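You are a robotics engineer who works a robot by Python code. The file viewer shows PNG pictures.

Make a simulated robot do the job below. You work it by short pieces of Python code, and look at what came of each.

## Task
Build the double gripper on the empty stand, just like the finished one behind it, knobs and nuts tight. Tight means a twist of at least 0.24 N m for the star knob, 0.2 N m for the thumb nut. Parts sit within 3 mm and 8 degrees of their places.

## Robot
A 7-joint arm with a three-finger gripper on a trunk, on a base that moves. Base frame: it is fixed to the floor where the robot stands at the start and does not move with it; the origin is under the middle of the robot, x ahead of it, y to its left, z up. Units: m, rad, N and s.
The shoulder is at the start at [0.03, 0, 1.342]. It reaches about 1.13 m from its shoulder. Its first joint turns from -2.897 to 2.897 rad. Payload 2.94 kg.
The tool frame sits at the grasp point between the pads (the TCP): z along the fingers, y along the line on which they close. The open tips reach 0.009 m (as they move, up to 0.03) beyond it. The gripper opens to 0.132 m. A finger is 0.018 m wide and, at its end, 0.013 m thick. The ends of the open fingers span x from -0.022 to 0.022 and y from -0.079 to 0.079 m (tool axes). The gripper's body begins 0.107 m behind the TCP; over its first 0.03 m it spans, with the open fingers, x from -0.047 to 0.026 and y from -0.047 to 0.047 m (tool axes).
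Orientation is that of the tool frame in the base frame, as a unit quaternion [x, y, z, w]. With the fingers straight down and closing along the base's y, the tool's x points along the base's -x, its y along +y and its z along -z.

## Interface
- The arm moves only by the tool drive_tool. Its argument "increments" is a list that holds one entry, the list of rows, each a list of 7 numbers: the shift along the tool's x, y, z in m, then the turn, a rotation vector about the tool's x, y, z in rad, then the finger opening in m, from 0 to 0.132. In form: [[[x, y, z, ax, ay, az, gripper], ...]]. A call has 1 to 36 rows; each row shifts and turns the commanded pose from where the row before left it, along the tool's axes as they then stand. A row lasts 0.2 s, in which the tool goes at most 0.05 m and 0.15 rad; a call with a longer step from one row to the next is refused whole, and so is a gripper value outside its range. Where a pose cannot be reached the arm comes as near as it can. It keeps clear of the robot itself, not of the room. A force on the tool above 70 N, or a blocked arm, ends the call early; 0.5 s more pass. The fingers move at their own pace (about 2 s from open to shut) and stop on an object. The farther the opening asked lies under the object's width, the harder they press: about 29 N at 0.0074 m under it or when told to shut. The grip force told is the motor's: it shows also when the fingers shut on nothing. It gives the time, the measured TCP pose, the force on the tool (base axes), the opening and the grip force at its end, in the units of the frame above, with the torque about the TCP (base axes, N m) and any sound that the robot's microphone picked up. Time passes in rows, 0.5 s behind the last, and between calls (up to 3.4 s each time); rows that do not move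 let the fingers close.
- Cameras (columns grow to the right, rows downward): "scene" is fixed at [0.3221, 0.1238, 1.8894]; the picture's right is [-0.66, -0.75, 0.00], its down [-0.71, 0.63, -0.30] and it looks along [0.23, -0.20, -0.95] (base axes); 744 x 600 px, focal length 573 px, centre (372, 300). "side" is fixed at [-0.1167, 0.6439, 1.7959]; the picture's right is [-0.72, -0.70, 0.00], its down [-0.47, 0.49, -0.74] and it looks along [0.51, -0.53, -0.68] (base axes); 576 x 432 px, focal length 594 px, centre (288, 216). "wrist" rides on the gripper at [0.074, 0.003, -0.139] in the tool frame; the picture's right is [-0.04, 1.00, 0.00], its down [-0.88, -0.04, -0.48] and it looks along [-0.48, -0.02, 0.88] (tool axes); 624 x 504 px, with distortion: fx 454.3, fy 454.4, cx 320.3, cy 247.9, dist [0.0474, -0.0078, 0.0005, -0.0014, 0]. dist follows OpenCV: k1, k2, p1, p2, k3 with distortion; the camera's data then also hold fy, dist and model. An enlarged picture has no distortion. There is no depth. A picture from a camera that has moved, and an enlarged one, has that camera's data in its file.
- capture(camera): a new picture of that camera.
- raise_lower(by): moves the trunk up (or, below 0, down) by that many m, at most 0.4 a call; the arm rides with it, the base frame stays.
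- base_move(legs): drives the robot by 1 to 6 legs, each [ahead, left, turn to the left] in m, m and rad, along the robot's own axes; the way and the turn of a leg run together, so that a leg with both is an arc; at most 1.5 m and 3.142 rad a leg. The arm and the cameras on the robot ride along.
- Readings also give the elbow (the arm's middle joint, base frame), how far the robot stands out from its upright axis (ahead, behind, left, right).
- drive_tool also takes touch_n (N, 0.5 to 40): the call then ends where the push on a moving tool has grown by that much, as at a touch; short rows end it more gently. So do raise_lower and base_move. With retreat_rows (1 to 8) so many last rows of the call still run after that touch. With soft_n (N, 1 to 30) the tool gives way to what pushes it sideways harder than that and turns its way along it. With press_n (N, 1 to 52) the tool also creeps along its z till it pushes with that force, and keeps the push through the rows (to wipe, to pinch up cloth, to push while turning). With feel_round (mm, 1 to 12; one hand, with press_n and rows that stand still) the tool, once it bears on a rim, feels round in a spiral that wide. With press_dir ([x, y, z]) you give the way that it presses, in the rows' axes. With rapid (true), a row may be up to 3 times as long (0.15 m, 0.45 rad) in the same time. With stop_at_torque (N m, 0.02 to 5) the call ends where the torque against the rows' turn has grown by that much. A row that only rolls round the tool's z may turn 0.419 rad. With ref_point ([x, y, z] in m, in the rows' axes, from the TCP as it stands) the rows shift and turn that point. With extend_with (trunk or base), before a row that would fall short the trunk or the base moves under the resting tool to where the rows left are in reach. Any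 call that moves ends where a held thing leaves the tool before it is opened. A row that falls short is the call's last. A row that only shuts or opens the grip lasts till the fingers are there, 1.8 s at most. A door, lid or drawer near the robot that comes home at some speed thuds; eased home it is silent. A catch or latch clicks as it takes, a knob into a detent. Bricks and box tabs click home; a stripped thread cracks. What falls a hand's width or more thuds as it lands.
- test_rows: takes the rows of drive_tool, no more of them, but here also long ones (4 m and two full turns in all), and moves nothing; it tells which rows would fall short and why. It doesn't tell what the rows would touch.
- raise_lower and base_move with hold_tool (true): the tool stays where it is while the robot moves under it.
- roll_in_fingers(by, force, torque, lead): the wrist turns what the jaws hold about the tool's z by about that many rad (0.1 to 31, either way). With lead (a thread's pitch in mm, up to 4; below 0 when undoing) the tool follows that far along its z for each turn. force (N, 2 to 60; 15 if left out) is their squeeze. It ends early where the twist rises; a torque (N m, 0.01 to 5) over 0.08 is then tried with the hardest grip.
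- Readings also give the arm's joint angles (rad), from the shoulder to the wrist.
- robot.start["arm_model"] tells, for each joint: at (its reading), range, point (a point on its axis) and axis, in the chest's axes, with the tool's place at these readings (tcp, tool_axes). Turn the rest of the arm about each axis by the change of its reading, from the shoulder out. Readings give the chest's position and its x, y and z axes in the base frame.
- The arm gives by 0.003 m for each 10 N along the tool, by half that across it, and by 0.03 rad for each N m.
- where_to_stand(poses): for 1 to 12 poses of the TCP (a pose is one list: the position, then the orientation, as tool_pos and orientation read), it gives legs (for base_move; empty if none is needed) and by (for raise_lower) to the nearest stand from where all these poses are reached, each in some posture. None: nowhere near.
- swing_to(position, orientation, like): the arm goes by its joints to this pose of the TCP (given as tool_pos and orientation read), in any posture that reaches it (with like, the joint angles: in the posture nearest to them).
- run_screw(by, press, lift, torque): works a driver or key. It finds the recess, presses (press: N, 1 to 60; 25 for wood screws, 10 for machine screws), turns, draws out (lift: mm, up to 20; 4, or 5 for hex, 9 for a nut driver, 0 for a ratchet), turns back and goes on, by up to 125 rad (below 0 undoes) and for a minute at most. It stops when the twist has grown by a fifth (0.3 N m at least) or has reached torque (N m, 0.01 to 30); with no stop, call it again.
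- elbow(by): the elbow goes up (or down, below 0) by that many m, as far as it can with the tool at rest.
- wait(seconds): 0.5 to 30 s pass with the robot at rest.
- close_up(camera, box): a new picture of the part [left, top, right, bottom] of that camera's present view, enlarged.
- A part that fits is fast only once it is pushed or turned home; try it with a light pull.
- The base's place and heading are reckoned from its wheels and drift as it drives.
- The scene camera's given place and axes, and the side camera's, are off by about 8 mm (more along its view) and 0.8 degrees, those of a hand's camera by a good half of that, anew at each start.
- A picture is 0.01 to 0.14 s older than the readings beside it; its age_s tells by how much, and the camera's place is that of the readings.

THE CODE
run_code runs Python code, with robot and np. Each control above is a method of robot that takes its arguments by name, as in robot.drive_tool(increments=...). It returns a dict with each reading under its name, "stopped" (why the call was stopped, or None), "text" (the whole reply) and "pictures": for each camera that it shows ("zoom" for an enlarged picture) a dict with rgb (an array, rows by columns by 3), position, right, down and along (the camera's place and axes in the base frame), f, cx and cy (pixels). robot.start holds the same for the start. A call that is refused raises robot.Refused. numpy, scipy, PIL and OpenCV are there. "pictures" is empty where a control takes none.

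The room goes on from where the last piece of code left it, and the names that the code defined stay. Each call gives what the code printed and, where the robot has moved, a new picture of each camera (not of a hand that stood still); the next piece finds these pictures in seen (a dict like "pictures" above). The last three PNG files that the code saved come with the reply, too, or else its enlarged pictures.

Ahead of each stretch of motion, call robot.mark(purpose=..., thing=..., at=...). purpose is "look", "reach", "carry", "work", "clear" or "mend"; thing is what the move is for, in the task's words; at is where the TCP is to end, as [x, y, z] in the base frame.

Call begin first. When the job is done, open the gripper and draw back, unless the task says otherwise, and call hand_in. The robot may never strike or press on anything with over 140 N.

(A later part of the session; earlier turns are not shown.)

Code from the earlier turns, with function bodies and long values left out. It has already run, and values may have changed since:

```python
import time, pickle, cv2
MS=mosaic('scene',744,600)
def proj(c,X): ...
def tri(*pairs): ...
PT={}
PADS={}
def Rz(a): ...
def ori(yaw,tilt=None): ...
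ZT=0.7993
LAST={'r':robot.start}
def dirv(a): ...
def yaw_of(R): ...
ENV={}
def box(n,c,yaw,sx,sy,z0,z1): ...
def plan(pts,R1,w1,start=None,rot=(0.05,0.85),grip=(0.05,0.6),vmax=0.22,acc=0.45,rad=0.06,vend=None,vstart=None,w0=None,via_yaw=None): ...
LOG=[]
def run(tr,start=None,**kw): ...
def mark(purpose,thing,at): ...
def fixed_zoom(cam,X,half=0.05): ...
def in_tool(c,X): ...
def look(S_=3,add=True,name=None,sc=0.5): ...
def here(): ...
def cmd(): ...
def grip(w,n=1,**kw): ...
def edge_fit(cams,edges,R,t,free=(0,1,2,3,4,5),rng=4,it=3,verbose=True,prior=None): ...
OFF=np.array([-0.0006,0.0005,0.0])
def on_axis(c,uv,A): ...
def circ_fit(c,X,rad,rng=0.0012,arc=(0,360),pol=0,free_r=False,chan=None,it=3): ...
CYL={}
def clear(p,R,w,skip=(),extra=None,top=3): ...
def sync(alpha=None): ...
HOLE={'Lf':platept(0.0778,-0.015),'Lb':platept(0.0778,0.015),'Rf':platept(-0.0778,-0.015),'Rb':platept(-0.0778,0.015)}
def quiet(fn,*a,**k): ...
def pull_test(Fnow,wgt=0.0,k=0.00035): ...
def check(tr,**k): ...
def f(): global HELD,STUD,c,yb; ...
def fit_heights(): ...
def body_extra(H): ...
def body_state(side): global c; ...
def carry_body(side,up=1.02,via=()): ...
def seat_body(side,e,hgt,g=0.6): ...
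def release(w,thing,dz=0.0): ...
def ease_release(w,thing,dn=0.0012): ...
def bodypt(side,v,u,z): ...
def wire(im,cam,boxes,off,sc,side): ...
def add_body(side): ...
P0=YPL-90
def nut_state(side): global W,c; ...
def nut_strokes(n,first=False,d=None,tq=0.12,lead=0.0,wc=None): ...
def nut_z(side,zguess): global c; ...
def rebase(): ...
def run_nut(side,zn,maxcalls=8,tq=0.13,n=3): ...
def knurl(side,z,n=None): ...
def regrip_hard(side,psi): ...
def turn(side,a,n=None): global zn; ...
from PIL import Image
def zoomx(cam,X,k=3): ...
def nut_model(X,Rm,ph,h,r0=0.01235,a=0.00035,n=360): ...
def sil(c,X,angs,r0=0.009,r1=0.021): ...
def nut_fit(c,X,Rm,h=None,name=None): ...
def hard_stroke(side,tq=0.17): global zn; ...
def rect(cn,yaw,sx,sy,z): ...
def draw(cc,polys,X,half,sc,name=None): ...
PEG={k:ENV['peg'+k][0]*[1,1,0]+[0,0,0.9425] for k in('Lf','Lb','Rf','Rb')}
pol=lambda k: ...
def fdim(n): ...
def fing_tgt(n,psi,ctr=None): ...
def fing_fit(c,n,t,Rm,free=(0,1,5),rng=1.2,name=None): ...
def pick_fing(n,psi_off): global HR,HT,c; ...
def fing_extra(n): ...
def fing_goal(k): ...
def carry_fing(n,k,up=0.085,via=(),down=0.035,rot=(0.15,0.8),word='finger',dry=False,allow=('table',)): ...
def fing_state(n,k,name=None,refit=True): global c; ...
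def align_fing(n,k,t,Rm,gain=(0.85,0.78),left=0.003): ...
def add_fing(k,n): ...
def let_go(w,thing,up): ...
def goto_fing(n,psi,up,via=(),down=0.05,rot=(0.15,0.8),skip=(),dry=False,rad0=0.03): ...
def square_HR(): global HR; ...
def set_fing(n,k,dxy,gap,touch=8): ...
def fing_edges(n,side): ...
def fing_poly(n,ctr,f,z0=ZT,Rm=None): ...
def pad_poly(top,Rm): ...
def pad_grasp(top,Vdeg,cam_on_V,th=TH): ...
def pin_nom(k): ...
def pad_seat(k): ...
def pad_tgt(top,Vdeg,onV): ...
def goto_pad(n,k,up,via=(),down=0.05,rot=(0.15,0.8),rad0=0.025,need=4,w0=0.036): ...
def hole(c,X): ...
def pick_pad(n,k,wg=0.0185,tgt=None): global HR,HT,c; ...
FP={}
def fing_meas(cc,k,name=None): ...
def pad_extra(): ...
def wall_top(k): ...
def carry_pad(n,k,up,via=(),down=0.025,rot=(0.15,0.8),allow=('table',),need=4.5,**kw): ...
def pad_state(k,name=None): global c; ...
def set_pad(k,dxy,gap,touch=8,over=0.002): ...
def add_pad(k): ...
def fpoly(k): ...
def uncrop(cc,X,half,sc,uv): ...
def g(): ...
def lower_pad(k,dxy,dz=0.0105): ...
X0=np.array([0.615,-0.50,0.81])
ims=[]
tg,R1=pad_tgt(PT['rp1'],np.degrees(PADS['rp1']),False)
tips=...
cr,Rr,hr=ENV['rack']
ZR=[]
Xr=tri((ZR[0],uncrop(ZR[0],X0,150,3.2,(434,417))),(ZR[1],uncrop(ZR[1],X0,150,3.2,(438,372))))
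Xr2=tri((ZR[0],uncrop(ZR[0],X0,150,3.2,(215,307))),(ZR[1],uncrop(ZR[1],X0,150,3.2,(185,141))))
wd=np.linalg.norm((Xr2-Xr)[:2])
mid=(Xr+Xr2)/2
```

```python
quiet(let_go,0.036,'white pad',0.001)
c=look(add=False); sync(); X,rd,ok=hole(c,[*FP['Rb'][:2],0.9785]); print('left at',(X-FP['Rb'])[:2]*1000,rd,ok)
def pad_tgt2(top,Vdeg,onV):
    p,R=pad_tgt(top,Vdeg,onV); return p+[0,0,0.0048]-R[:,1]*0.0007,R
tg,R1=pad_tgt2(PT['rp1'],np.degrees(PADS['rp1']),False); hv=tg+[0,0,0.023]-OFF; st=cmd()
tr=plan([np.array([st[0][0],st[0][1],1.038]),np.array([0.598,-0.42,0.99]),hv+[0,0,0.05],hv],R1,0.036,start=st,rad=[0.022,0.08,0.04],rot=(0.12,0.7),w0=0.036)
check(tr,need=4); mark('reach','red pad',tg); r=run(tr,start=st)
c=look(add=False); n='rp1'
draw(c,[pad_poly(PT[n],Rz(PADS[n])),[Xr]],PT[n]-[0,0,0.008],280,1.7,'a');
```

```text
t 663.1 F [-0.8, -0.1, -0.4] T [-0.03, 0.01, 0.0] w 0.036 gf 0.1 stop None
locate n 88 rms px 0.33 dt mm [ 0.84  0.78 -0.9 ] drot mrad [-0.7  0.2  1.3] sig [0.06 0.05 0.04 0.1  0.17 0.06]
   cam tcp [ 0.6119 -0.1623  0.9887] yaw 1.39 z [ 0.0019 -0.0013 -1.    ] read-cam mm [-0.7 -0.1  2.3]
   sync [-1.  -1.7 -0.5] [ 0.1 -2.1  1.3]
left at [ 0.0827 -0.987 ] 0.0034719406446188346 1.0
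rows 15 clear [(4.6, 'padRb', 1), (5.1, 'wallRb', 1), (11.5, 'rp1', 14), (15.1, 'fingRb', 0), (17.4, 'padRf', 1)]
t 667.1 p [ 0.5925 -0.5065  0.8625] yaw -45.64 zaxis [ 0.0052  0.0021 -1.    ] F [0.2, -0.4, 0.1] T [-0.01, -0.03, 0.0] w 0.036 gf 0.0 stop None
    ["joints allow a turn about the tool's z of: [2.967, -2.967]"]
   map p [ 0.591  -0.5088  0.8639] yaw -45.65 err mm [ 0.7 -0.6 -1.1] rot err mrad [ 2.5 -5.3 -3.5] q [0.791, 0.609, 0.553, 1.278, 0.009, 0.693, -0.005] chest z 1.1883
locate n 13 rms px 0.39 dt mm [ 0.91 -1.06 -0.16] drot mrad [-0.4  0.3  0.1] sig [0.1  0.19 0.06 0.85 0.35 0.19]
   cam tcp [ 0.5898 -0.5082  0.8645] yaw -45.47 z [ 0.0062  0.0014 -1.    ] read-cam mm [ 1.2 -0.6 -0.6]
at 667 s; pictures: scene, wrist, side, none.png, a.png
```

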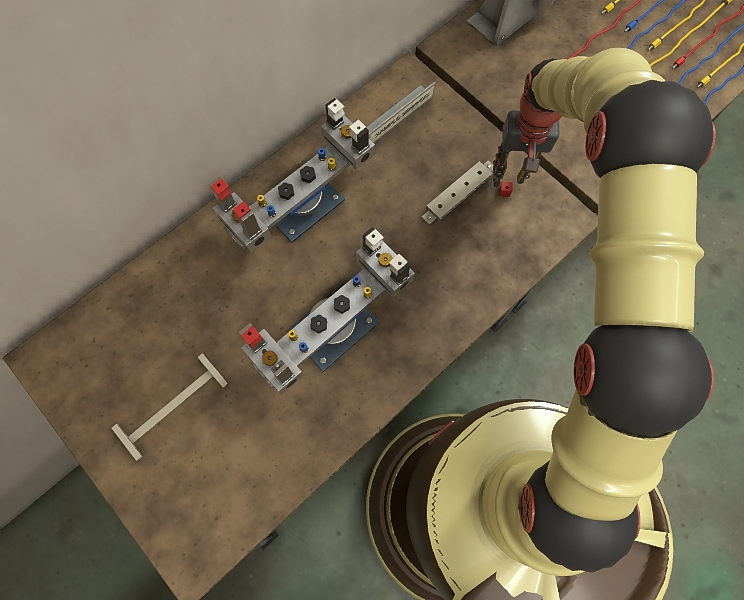

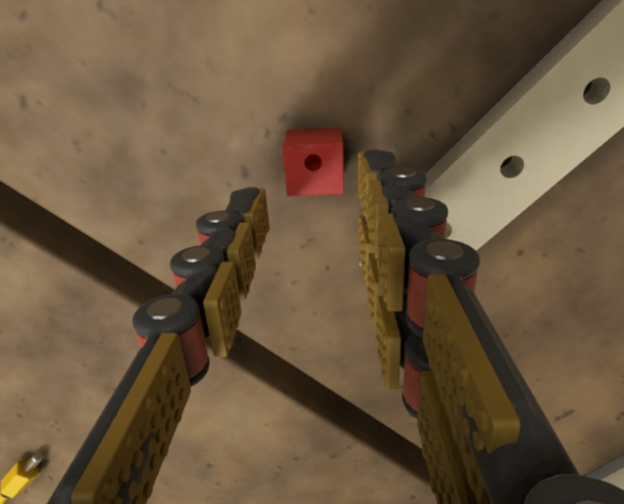

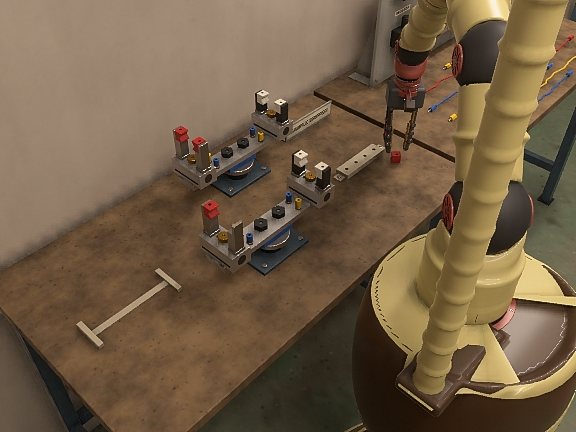

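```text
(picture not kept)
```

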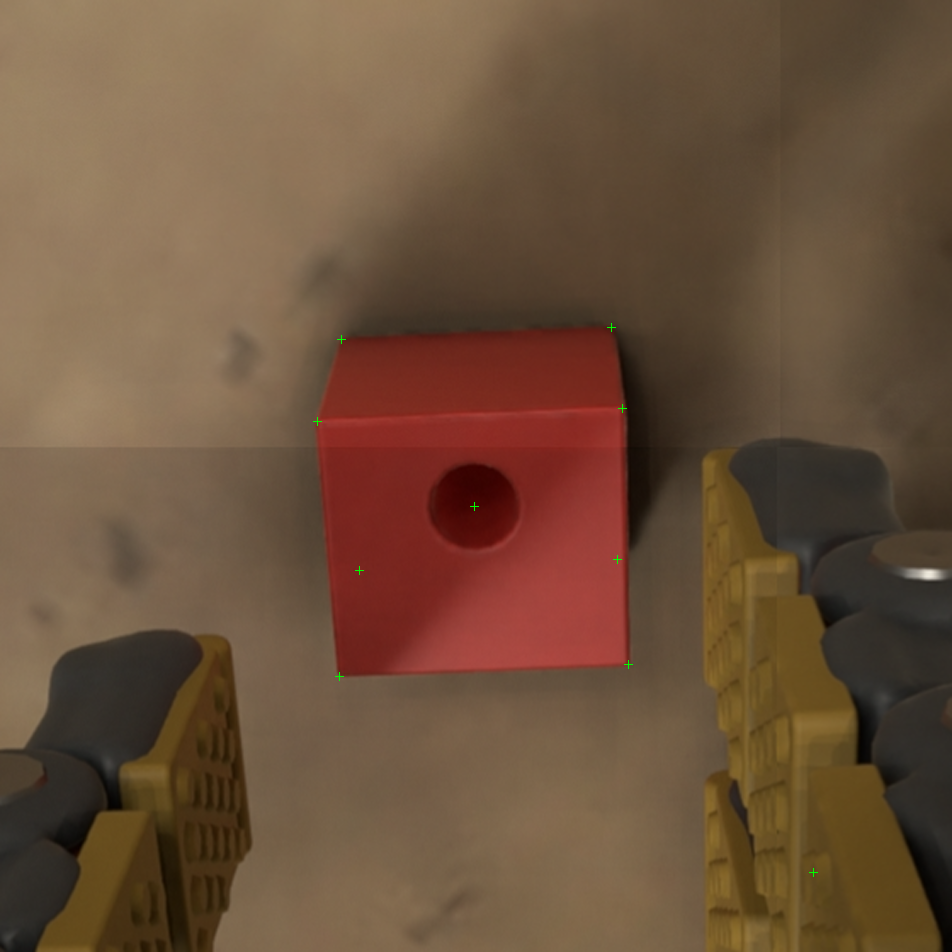

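```python
X,rd,ok=hole(c,PT['rp1']); tg,R1=pad_tgt2(X,np.degrees(PADS['rp1']),False); p,R=here(); d=tg-p; print(d*1000,clear(tg,R1,0.031))
st=cmd(); d=d*[0.7,0.7,1]
tr=plan([st[0]+d*[1,1,0.35],st[0]+d],st[1],0.031,start=st,vmax=0.025,acc=0.25,grip=(0,0.15),rad=0.003)
r=run(tr,start=st,touch_n=3.5); LAST['tr']=(tr,st); assert not r['stopped']
c=look(add=False); X2,rd,ok=hole(c,X); e=in_tool(c,X2); print('in tool',e,'moved',(X2-X)*1000)
assert 0.0146<e[0]<0.0168 and abs(e[1])<0.0025
r=grip(0.012); c=look(add=False); p,R=here(); X3,rd,ok=hole(c,X2+R[:,1]*(0.0001-in_tool(c,X2)[1])); HT=in_tool(c,X3); HR=R.T@Rz(np.radians(yaw_of(R)))
print('held',HT,rd,ok); draw(c,[pad_poly(X3,R@HR)],X3-[0,0,0.008],200,2.4,'a');
```

```text
[ -0.0982   0.4663 -22.4833] [(1.7, 'rack'), (3.0, 'rp1'), (12.7, 'racktab')]
t 668.7 p [ 0.5917 -0.5053  0.8417] yaw -45.54 zaxis [ 0.0034  0.0029 -1.    ] F [0.0, 1.3, -0.4] T [0.04, -0.02, 0.0] w 0.0312 gf 0.0 stop None
    ["joints allow a turn about the tool's z of: [2.967, -2.967]"]
   map p [ 0.5902 -0.5076  0.8431] yaw -45.55 err mm [-0.   0.3  0.6] rot err mrad [ 3.3 -3.5 -1.7] q [0.792, 0.641, 0.562, 1.264, 0.009, 0.668, -0.005] chest z 1.1883
locate n 13 rms px 0.45 dt mm [-0.37 -1.1  -0.22] drot mrad [-2.2  0.4  1.5] sig [0.13 0.22 0.1  1.14 0.59 0.26]
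   cam tcp [ 0.5896 -0.5073  0.8443] yaw -45.50 z [ 0.0024  0.0008 -1.    ] read-cam mm [ 0.6 -0.2 -1.2]
in tool [0.0153 0.0006 0.0193] moved [0.1162 0.1639 0.    ]
t 669.6 p [ 0.5921 -0.5054  0.8414] yaw -45.54 zaxis [ 0.0015  0.0037 -1.    ] F [0.4, -0.4, 0.1] T [0.01, -0.01, -0.01] w 0.0241 gf 28.6 stop None
    ['mean force: [-0.18, 0.01, 0.08]', "joints allow a turn about the tool's z of: [2.967, -2.967]"]
   map p [ 0.5906 -0.5077  0.8428] yaw -45.55 err mm [0.4 0.2 0.3] rot err mrad [ 4.1 -1.6 -1.7] q [0.792, 0.642, 0.562, 1.262, 0.009, 0.67, -0.005] chest z 1.1883
locate n 13 rms px 0.40 dt mm [ 0.17  0.28 -0.43] drot mrad [-0.2  0.5  0.1] sig [0.13 0.2  0.09 1.03 0.56 0.25]
   cam tcp [ 0.5898 -0.5072  0.8435] yaw -45.50 z [ 0.0016  0.0041 -1.    ] read-cam mm [ 0.8 -0.5 -0.6]
held [ 0.0154 -0.0001  0.0185] 0.003513878657124279 0.9
at 670 s; pictures: scene, wrist, side, none.png, a.png
```

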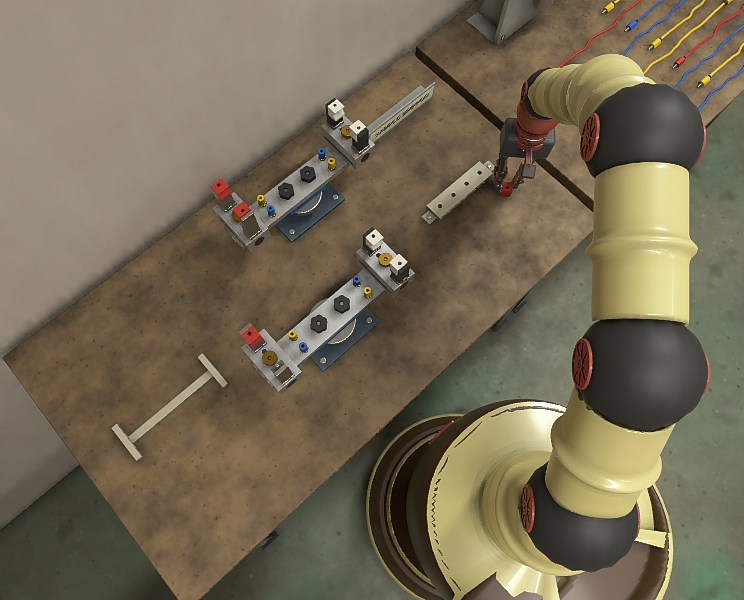

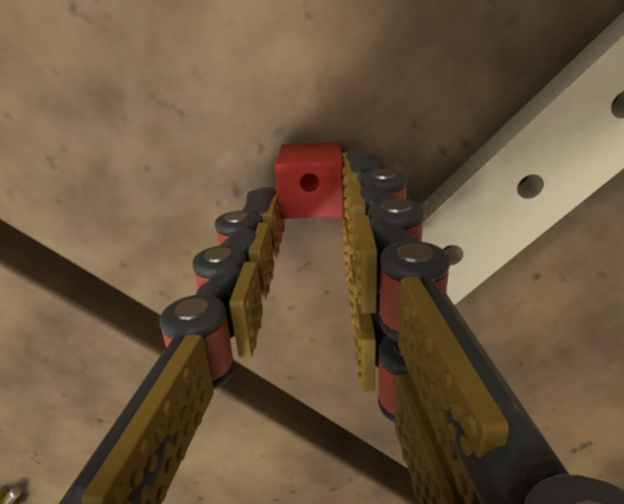

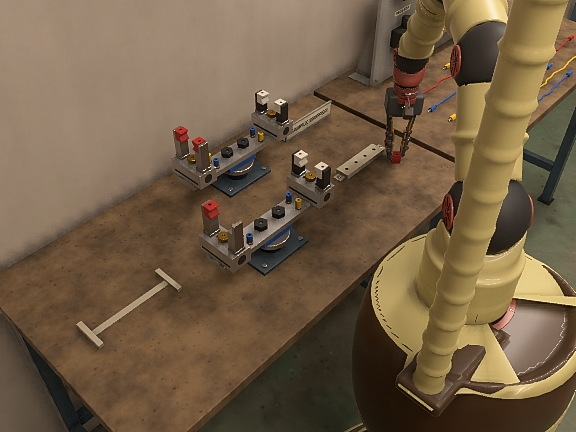

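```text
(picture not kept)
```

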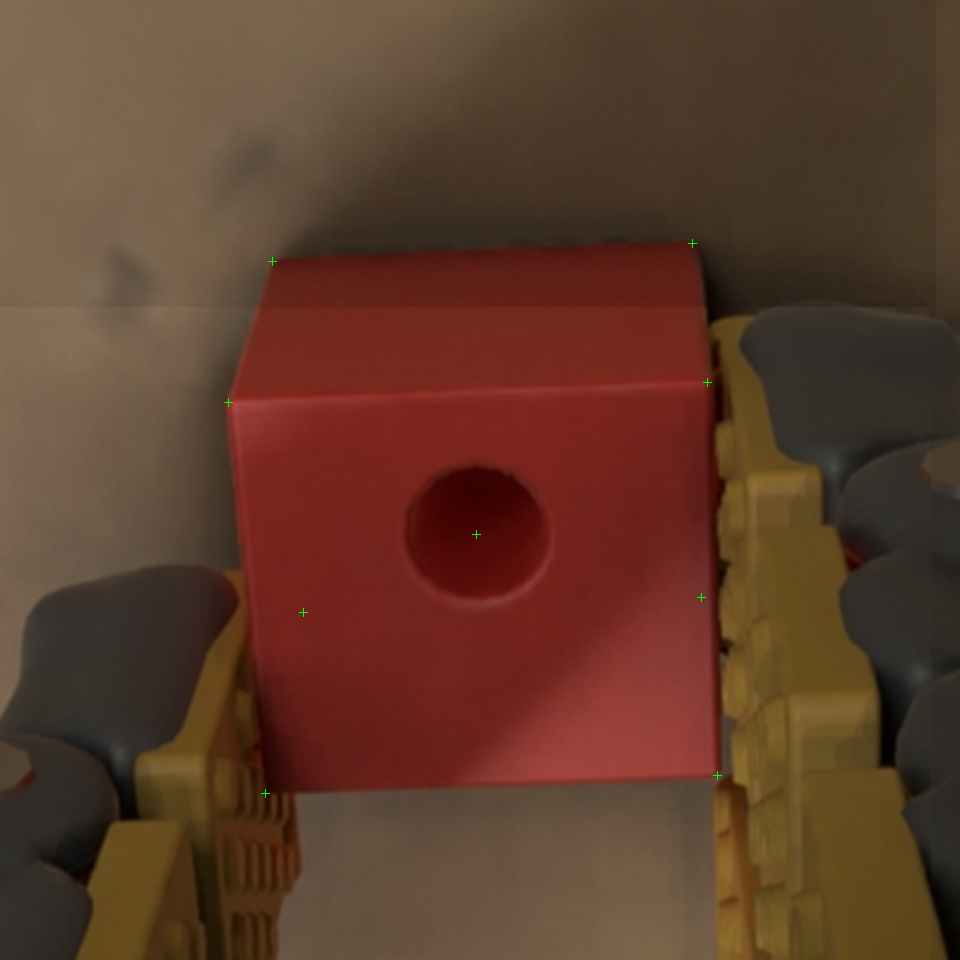

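```python
HT=HT+[0,0.00015,0]
def g():
    carry_pad('rp1','Lf',0.12,via=[(0.58,-0.30,1.068)],down=0.024,rot=(0.15,0.8),allow=('table','rack')); return pad_state('Lf')
t,b,Rm=quiet(g)
draw(c,[pad_poly(t,Rm),fpoly('Lf')],t-[0,0,0.025],190,2.6,'a')
z=fixed_zoom('side',t); draw(z,[pad_poly(t,Rm),fpoly('Lf')],t-[0,0,0.03],120,4,'b');
```

```text
rows 21 clear [(6.4, 'wallLf', 20), (7.8, 'table', 0), (9.6, 'rack', 0), (13.5, 'pinLf', 20), (20.9, 'racktab', 0)]
t 675.0 F [0.6, -0.3, 0.1] T [-0.02, 0.0, 0.0] w 0.0241 gf 28.9 stop None
   seen bottom vs pin [2.16 0.86] top vs sample 30.01 rot [ 0.   -0.12 -0.09] | image shift [ 0.01 -0.14] r 3.49
at 675 s; pictures: scene, wrist, side, none.png, a.png, b.png
```

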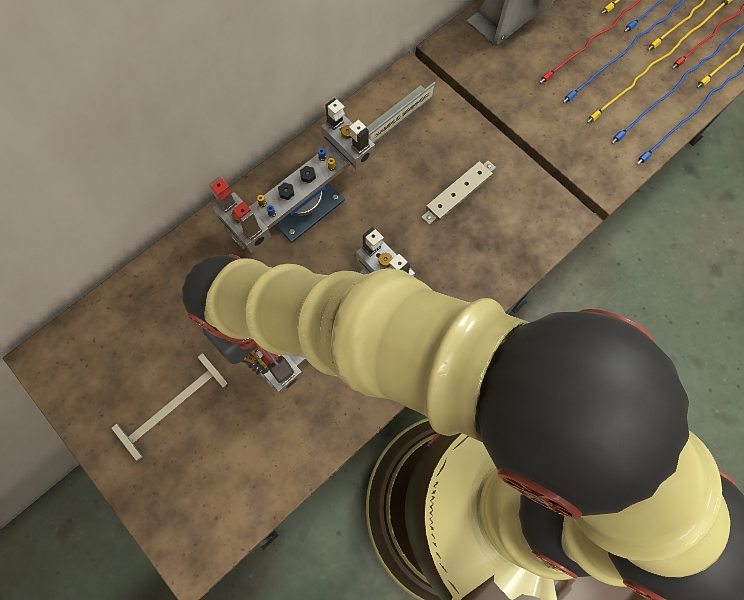

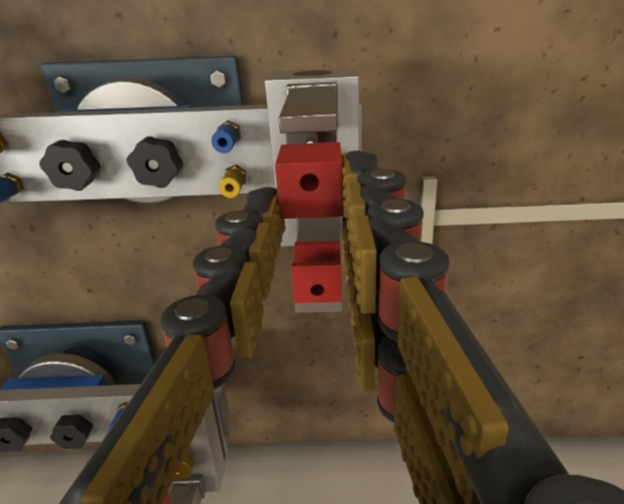

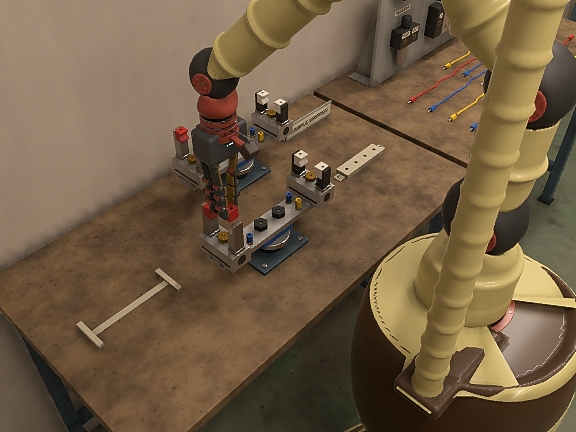

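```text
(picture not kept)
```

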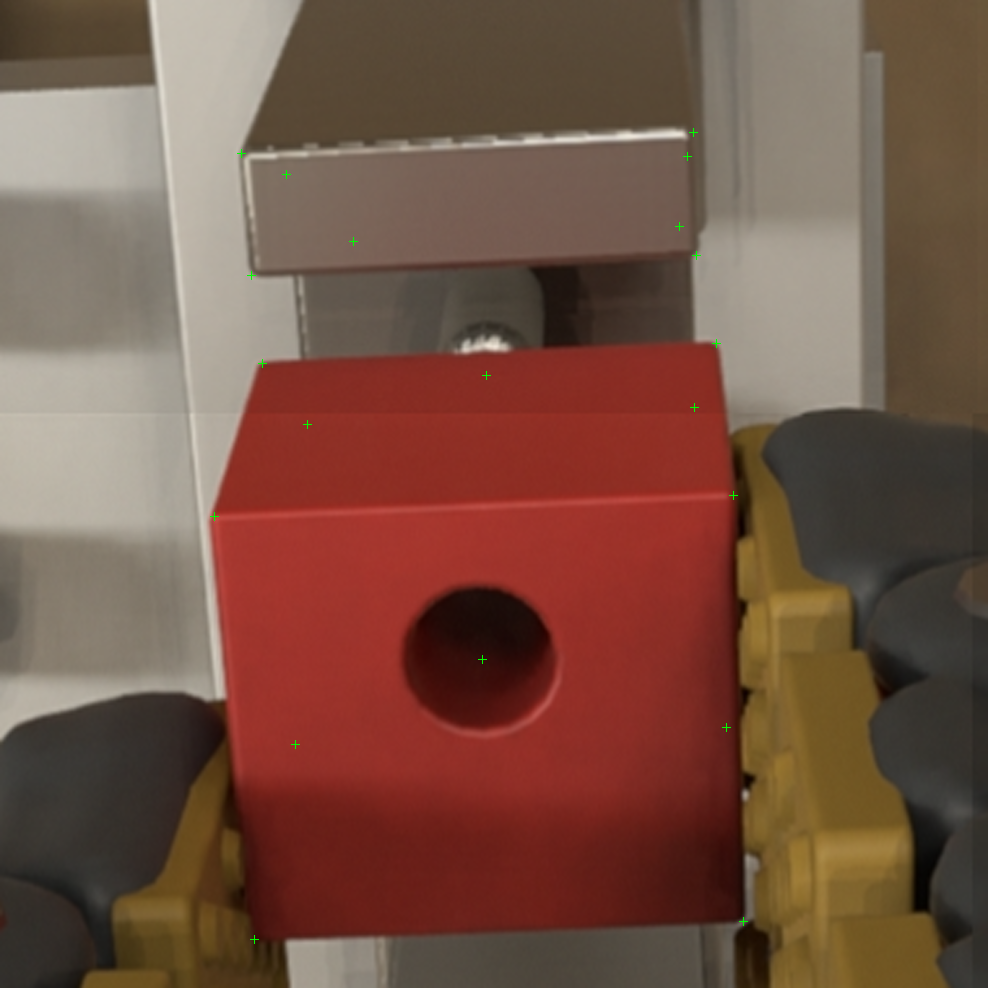

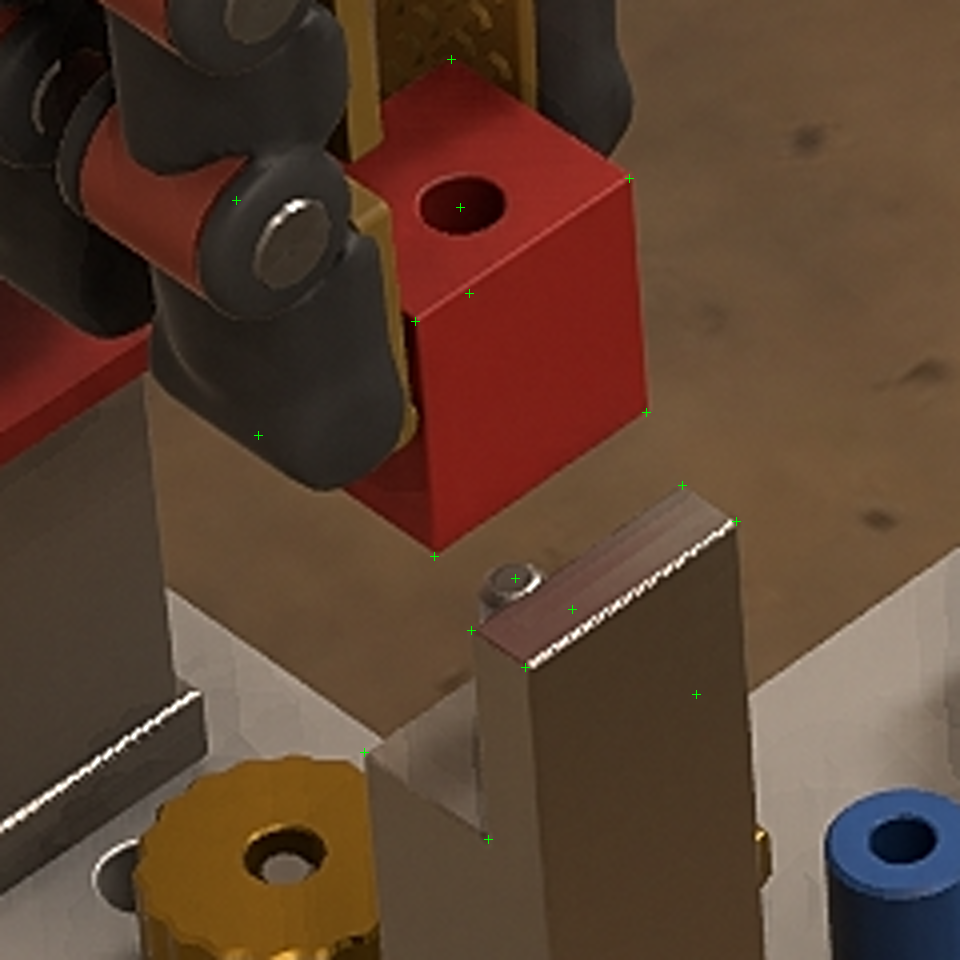

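```python
t,b,Rm=quiet(lower_pad,'Lf',(-0.0015,-0.00045),0.0108); print(LAST['r']['stopped'],'over pin',(b[2]-FP['Lf'][2])*1000)
```

```text
t 676.4 F [-0.7, -0.2, -0.8] T [-0.02, 0.01, 0.0] w 0.0241 gf 29.2 stop None
   seen bottom vs pin [0.17 0.21] top vs sample 18.94 rot [-0.06 -0.1  -0.1 ] | image shift [ 0.01 -0.14] r 3.49
None over pin 3.3449580429494308
at 676 s; pictures: scene, wrist, side, none.png
```

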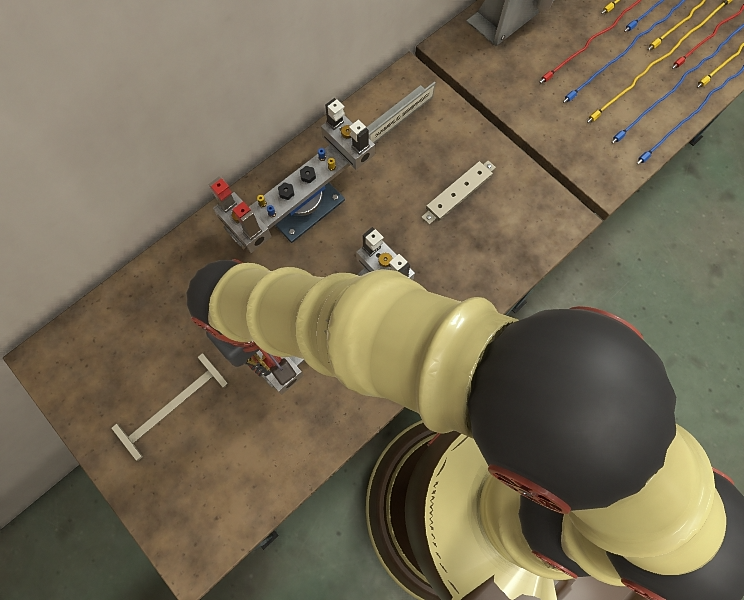

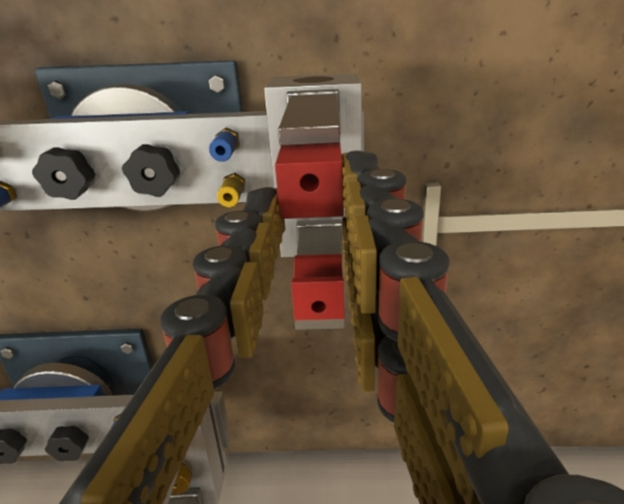

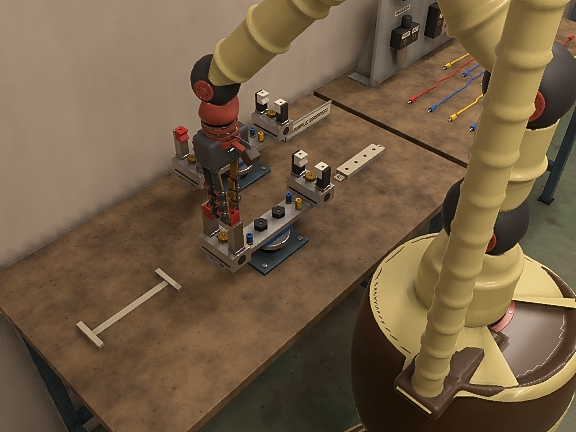

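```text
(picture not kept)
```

```python
t,b,Rm=quiet(set_pad,'Lf',(-0.0003,0.0),0.01894,10,0.0028); print(LAST['r']['stopped'])
```

```text
t 678.4 F [-0.3, -1.1, 7.2] T [-0.11, 0.1, 0.03] w 0.0241 gf 28.9 stop None
   seen bottom vs pin [-0.04 -0.24] top vs sample -0.81 rot [-0.07 -0.01 -0.09] | image shift [ 0.01 -0.15] r 3.49
None
at 678 s; pictures: scene, wrist, side, none.png
```

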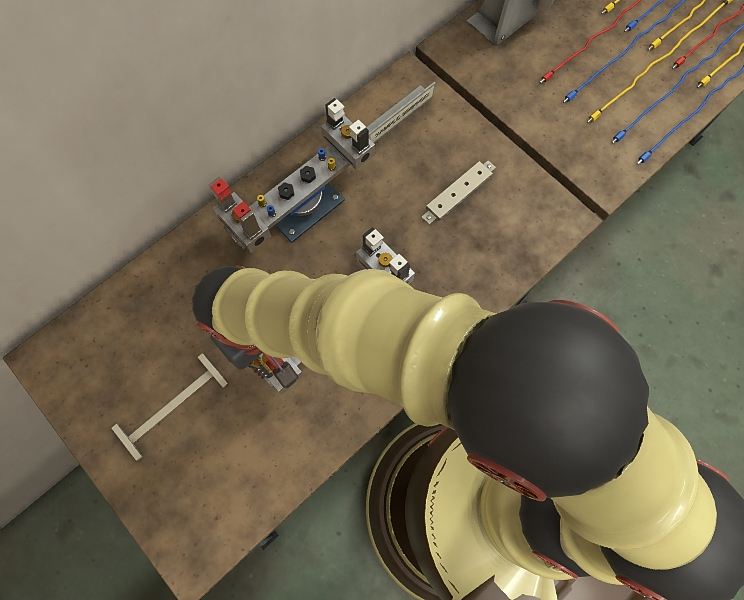

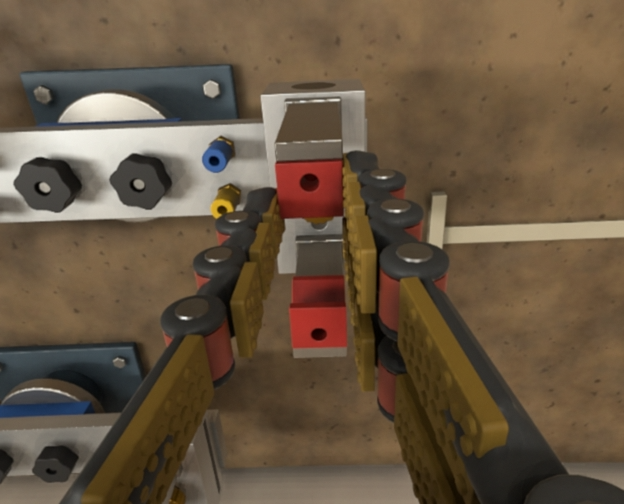

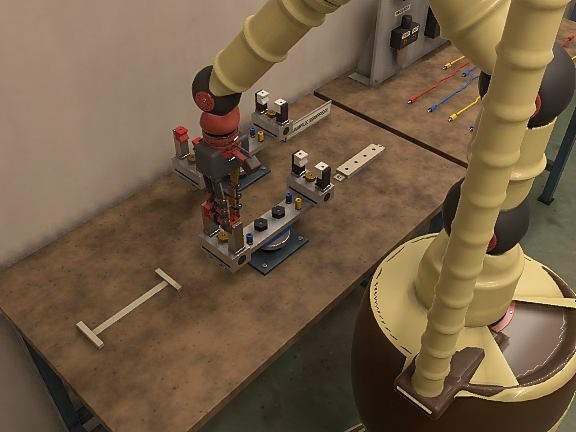

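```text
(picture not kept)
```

```python
add_pad('Lf')
quiet(let_go,0.036,'red pad',0.0022)
c=look(add=False); sync(); st=cmd(); end=np.array([0.50,-0.29,1.12])
tr=plan([np.array([st[0][0],st[0][1],1.105]),end],ori(P0),0.10,start=st,rad=[0.045],grip=(0.2,0.9),w0=0.036)
check(tr,need=4); mark('clear','double gripper',end); r=run(tr,start=st)
fit_heights()
ims=[]
for cam in('scene','side'):
    z=zoomx(cam,np.array([0.715,-0.08,0.9]),2 if cam=='side' else 2); Image.fromarray(cv2.resize(z['rgb'],None,fx=2,fy=2,interpolation=cv2.INTER_CUBIC)).save(cam+'_end.png')
```

```text
t 679.5 F [0.1, 0.0, -0.1] T [0.0, -0.02, 0.01] w 0.0358 gf 0.1 stop None
locate n 118 rms px 0.33 dt mm [ 0.25 -0.34  0.2 ] drot mrad [-0.1 -2.2  0.4] sig [0.04 0.04 0.03 0.08 0.1  0.04]
   cam tcp [0.5687 0.1096 1.0162] yaw 1.25 z [ 0.001   0.0026 -1.    ] read-cam mm [ 0.4 -0.4  0.4]
   sync [ 0.2  1.5 -0.3] [-1.3 -2.8 -1.2]
rows 14 clear [(6.1, 'padLf', 0), (6.2, 'wallLf', 0), (18.5, 'padLb', 0), (106.3, 'padRf', 7), (108.5, 'wallRf', 7)]
t 683.4 p [ 0.5002 -0.2871  1.1202] yaw 1.15 zaxis [ 0.0021 -0.006  -1.    ] F [0.4, 0.4, 0.6] T [-0.02, 0.0, 0.02] w 0.1004 gf 0.0 stop None
    ["joints allow a turn about the tool's z of: [3.491, -2.269]"]
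   map p [ 0.4988 -0.2897  1.1214] yaw 1.14 err mm [-1.2  0.3  1.4] rot err mrad [-5.6 -2.2 -3.1] q [0.588, -0.147, 0.506, 1.859, -0.002, 0.918, -0.613] chest z 1.1895
Lf top above plate 26.12 miss [0.01 0.02] ok 0.72
Lb top above plate 25.83 miss [0.52 0.63] ok 0.37
Rf top above plate 26.14 miss [-0.05 -0.04] ok 0.76
Rb top above plate 26.09 miss [-0.15 -0.14] ok 0.71
at 683 s; pictures: scene, wrist, side, none.png, scene_end.png, side_end.png
```

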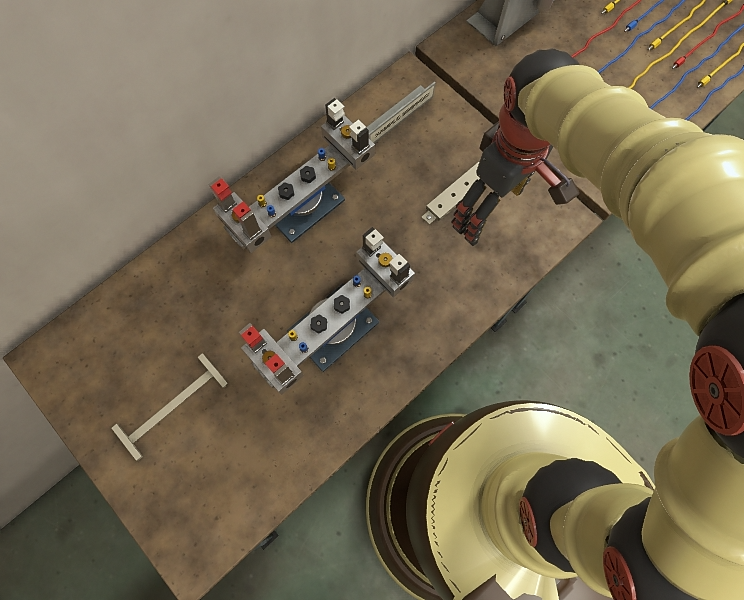

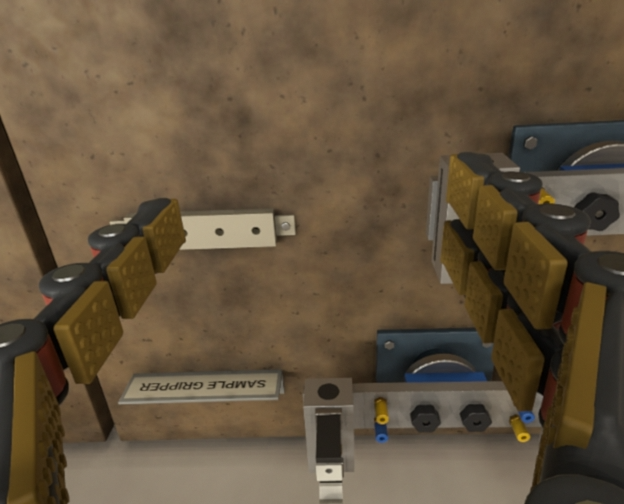

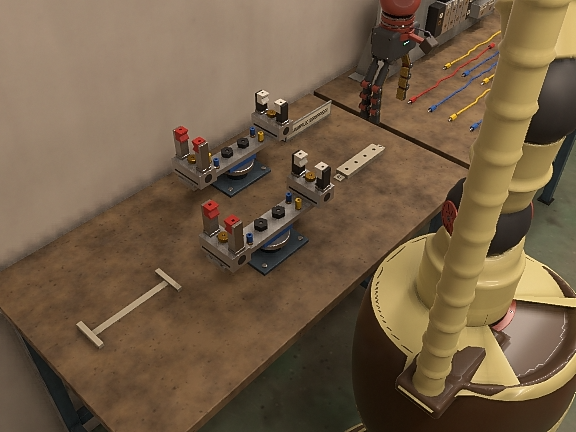

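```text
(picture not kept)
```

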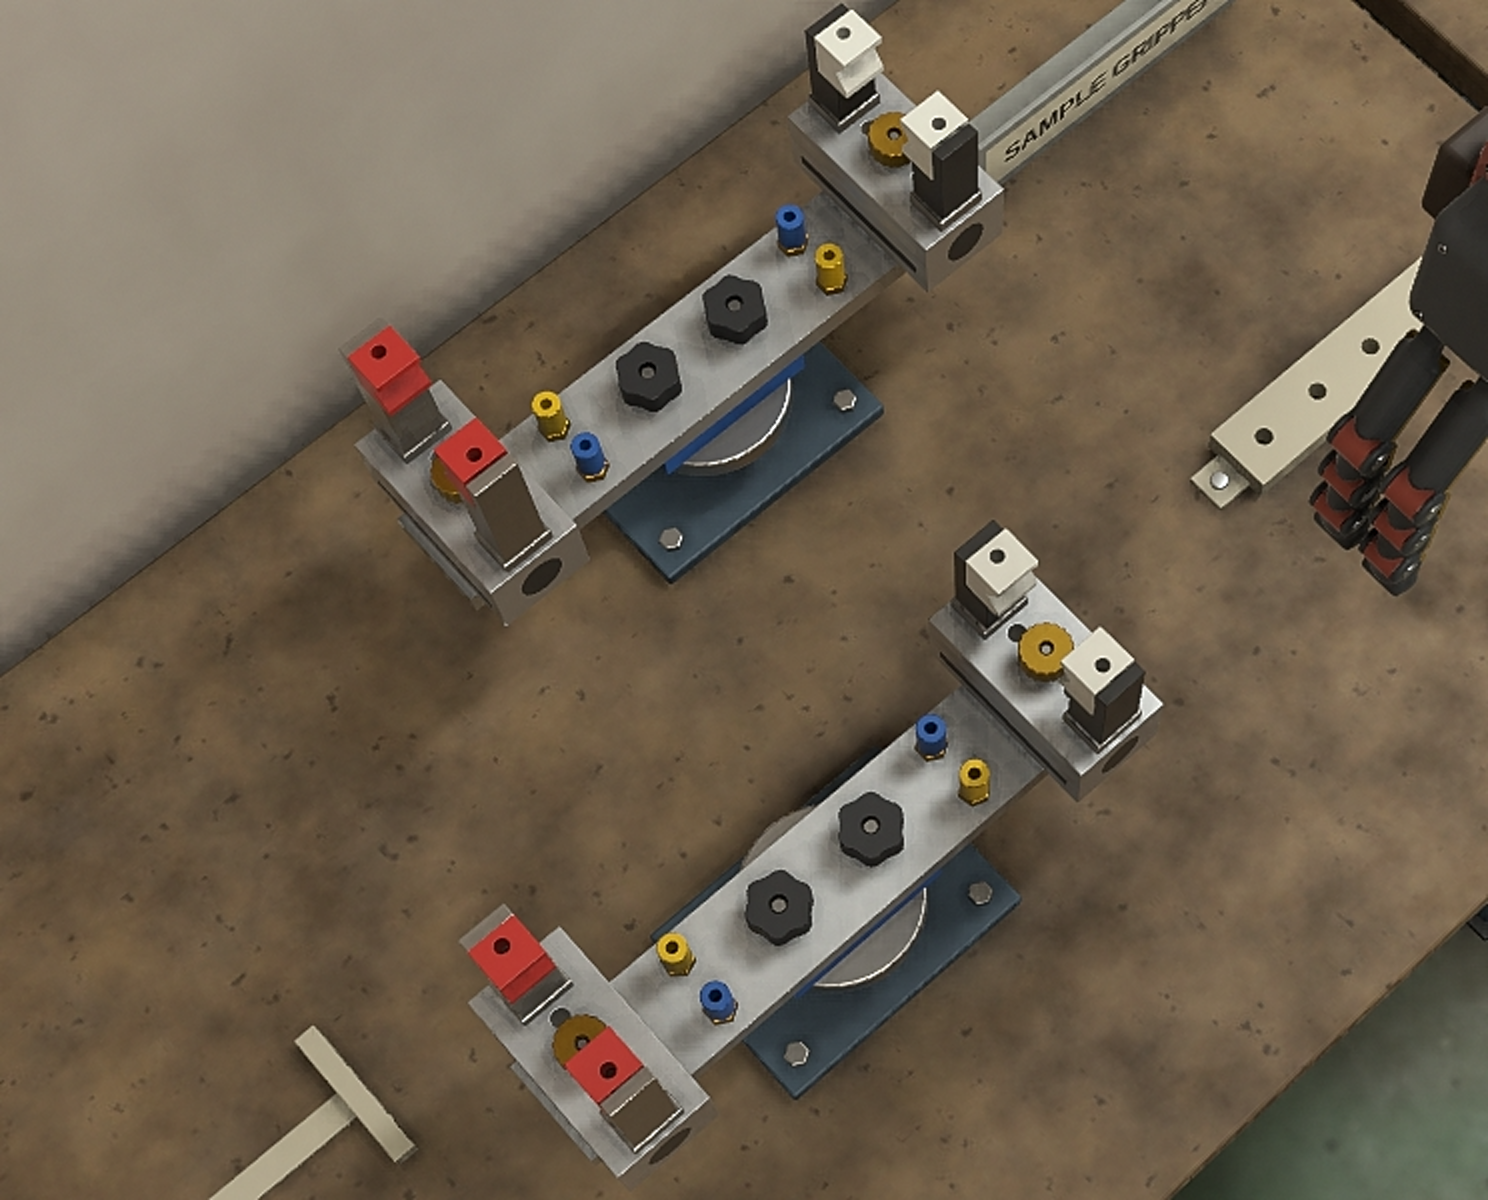

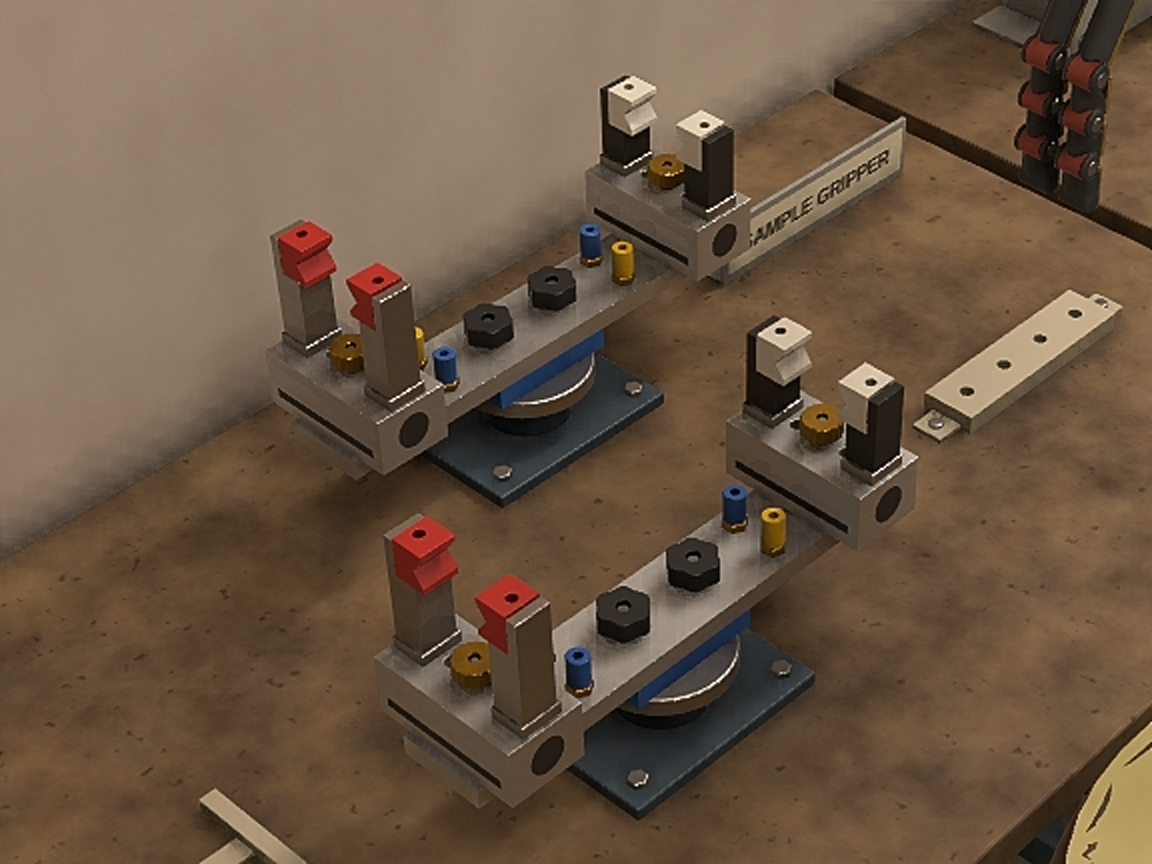

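```python
print('sounds after the last snap:',[(l.split('\n')[0],[x for x in l.split('\n') if 'heard' in x]) for l in LOG if 'heard' in l and float(l.split('\n')[0][3:])>297])
SC=(PT['srb']+PT['srf']+PT['swb']+PT['swf'])/4; MC=(STUD['L']+STUD['R'])/2; sh=(MC-SC)*[1,1,0]; print('shift',sh)
def two(X,rad):
    prs=[]
    for cn in('scene','side'):
        z_=fixed_zoom(cn,X); Y,rd,ok=circ_fit(z_,X,rad,rng=0.0015,free_r=True); prs.append((z_,proj(z_,Y),ok))
    return tri(prs[0][:2],prs[1][:2]),[round(p[2],2) for p in prs]
for k,s in(('Lb','srb'),('Lf','srf'),('Rb','swb'),('Rf','swf')):
    A,oa=two(np.array([*FP[k][:2],pad_seat(k)[2]-0.0007]),0.0035); B,ob=two(PT[s],0.0035); print(k,'mine - sample mm',((A-B-sh)*1000).round(2),oa,ob,'sample moved',((B-PT[s])*1000).round(2))
for h in HOLE:
    z_=fixed_zoom('scene',HOLE[h]+[0,0,0.02]); X,rd,ok=circ_fit(z_,HOLE[h]+[0,0,0.0262],0.003,rng=0.0015,pol=1); Y=on_axis(z_,proj(z_,X),HOLE[h]); print(h,'scene: top %.2f'%((Y[2]-0.879)*1000),'off',((X-HOLE[h])[:2]*1000).round(2),'ok %.2f'%ok)
a=robot.start['pictures']['scene']['rgb']; b_=robot.capture(camera='scene')['pictures']['scene']['rgb']
Image.fromarray(np.hstack([a,b_])).save('a.png')
```

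```text
sounds after the last snap: []
shift [-0.2525  0.1238 -0.    ]
Lb mine - sample mm [ 0.95 -0.24 -0.58] [np.float64(0.96), np.float64(0.86)] [np.float64(0.98), np.float64(0.71)] sample moved [ 0.05  0.   -0.03]
Lf mine - sample mm [ 0.1   0.29 -0.61] [np.float64(0.98), np.float64(0.89)] [np.float64(0.91), np.float64(0.67)] sample moved [0.01 0.02 0.02]
Rb mine - sample mm [ 0.1  -0.51 -0.58] [np.float64(0.98), np.float64(0.77)] [np.float64(0.97), np.float64(0.71)] sample moved [ 0.06 -0.03 -0.04]
Rf mine - sample mm [-0.77  0.44 -0.6 ] [np.float64(0.98), np.float64(0.77)] [np.float64(0.96), np.float64(0.69)] sample moved [-0.04  0.04  0.06]
Lf scene: top 26.37 off [ 0.02 -0.13] ok 0.84
Lb scene: top 26.15 off [-0.05 -0.13] ok 0.96
Rf scene: top 26.22 off [-0.04 -0.07] ok 0.87
Rb scene: top 26.14 off [-0.12 -0.13] ok 0.92
at 683 s; pictures: a.png
```

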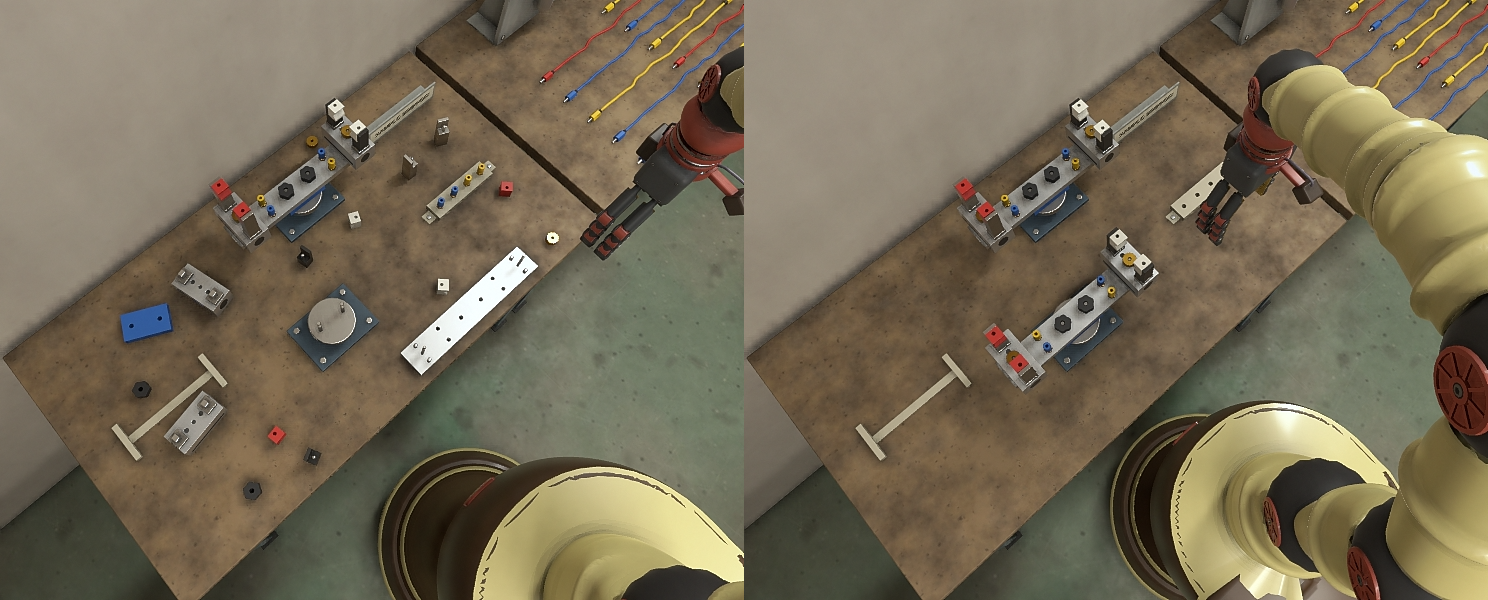

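```python
def cmp(name,Xm,rad):
    A,oa=two(np.array(Xm),rad); B,ob=two(np.array(Xm)-sh,rad); print(name,'mine z %.4f sample z %.4f'%(A[2],B[2]),'diff mm',((A-B-sh)*1000).round(2),[float(x) for x in oa+ob])
for h in('Lf','Rf','Rb'): cmp('fitting '+h,HOLE[h]+[0,0,0.0262],0.003)
cmp('nut R',[*STUD['R'][:2],0.935],0.0036)
for kn in('knobR','knobL'): cmp(kn,[*CYL[kn][0][:2],0.898],0.0045)
for k in('Rf','Rb','Lf'):
    nm='steel' if k[0]=='L' else 'black'; H,Hb,Hp=fdim(nm); w_=0.0118; a_,b2=-.0107,-.0043; res=[]
    for o in(0,1):
        t0=np.array([*PEG[k][:2],0.927])-sh*o; cams=[fixed_zoom(cn,t0+[0,0,H]) for cn in('scene','side')]
        E=[((a_,w_,H),(a_,-w_,H)),((a_,w_,H),(b2,w_,H)),((a_,-w_,H),(b2,-w_,H))]
        Rr,tt=edge_fit(cams,[E,E],fing_goal(k),t0,free=(0,1,2),rng=1.5,verbose=False); res.append(tt+sh*o)
    print('finger wall',k,'diff mm',((res[0]-res[1])*1000).round(2),res[0][2].round(4),res[1][2].round(4))
for s_ in('R','L'):
    res=[]
    for o in(0,1):
        t0=np.array([*STUD[s_][:2],0.9187])-sh*o; cams=[fixed_zoom(cn,t0) for cn in('scene','side')]
        E=[((-.0515,.0258,0),(.0515,.0258,0)),((-.0515,.0258,0),(-.0515,-.0258,0))]
        Rr,tt=edge_fit(cams,[E,E],Rz(np.radians(P0)),t0,free=(0,1,2),rng=1.5,verbose=False); res.append(tt+sh*o)
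    print('body',s_,'diff mm',((res[0]-res[1])*1000).round(2),res[0][2].round(4),res[1][2].round(4))
ims=[]
for X_ in(pad_seat('Rf'),pad_seat('Rf')-sh,pad_seat('Rb'),pad_seat('Rb')-sh):
    z=fixed_zoom('side',X_); ims.append(draw(z,[],X_-[0,0,0.022],80,5.5))
Image.fromarray(np.vstack([np.hstack(ims[:2]),np.hstack(ims[2:])])).save('a.png')
```

```text
fitting Lf mine z 0.9051 sample z 0.9052 diff mm [-0.19 -0.08 -0.14] [0.94, 0.8, 0.84, 0.6]
fitting Rf mine z 0.9051 sample z 0.9053 diff mm [-0.04 -0.17 -0.22] [0.92, 0.77, 0.78, 0.56]
fitting Rb mine z 0.9050 sample z 0.9055 diff mm [ 0.09 -0.23 -0.45] [0.94, 0.72, 0.92, 0.59]
nut R mine z 0.9339 sample z 0.9351 diff mm [ 0.5  -0.64 -1.14] [0.46, 0.64, 0.64, 0.48]
knobR mine z 0.8972 sample z 0.8980 diff mm [ 0.58 -0.07 -0.76] [0.5, 0.52, 0.67, 0.62]
knobL mine z 0.8971 sample z 0.8981 diff mm [ 0.61 -0.17 -0.95] [0.48, 0.66, 0.74, 0.62]
finger wall Rf diff mm [-0.16 -0.07 -0.56] 0.9265 0.9271
finger wall Rb diff mm [ 0.45 -0.36 -0.86] 0.9267 0.9275
finger wall Lf diff mm [ 0.58 -0.3  -0.45] 0.9267 0.9272
body R diff mm [ 0.12 -0.08 -0.65] 0.9184 0.9191
body L diff mm [ 0.2  -0.43 -0.22] 0.9187 0.9189
at 683 s; pictures: a.png
```

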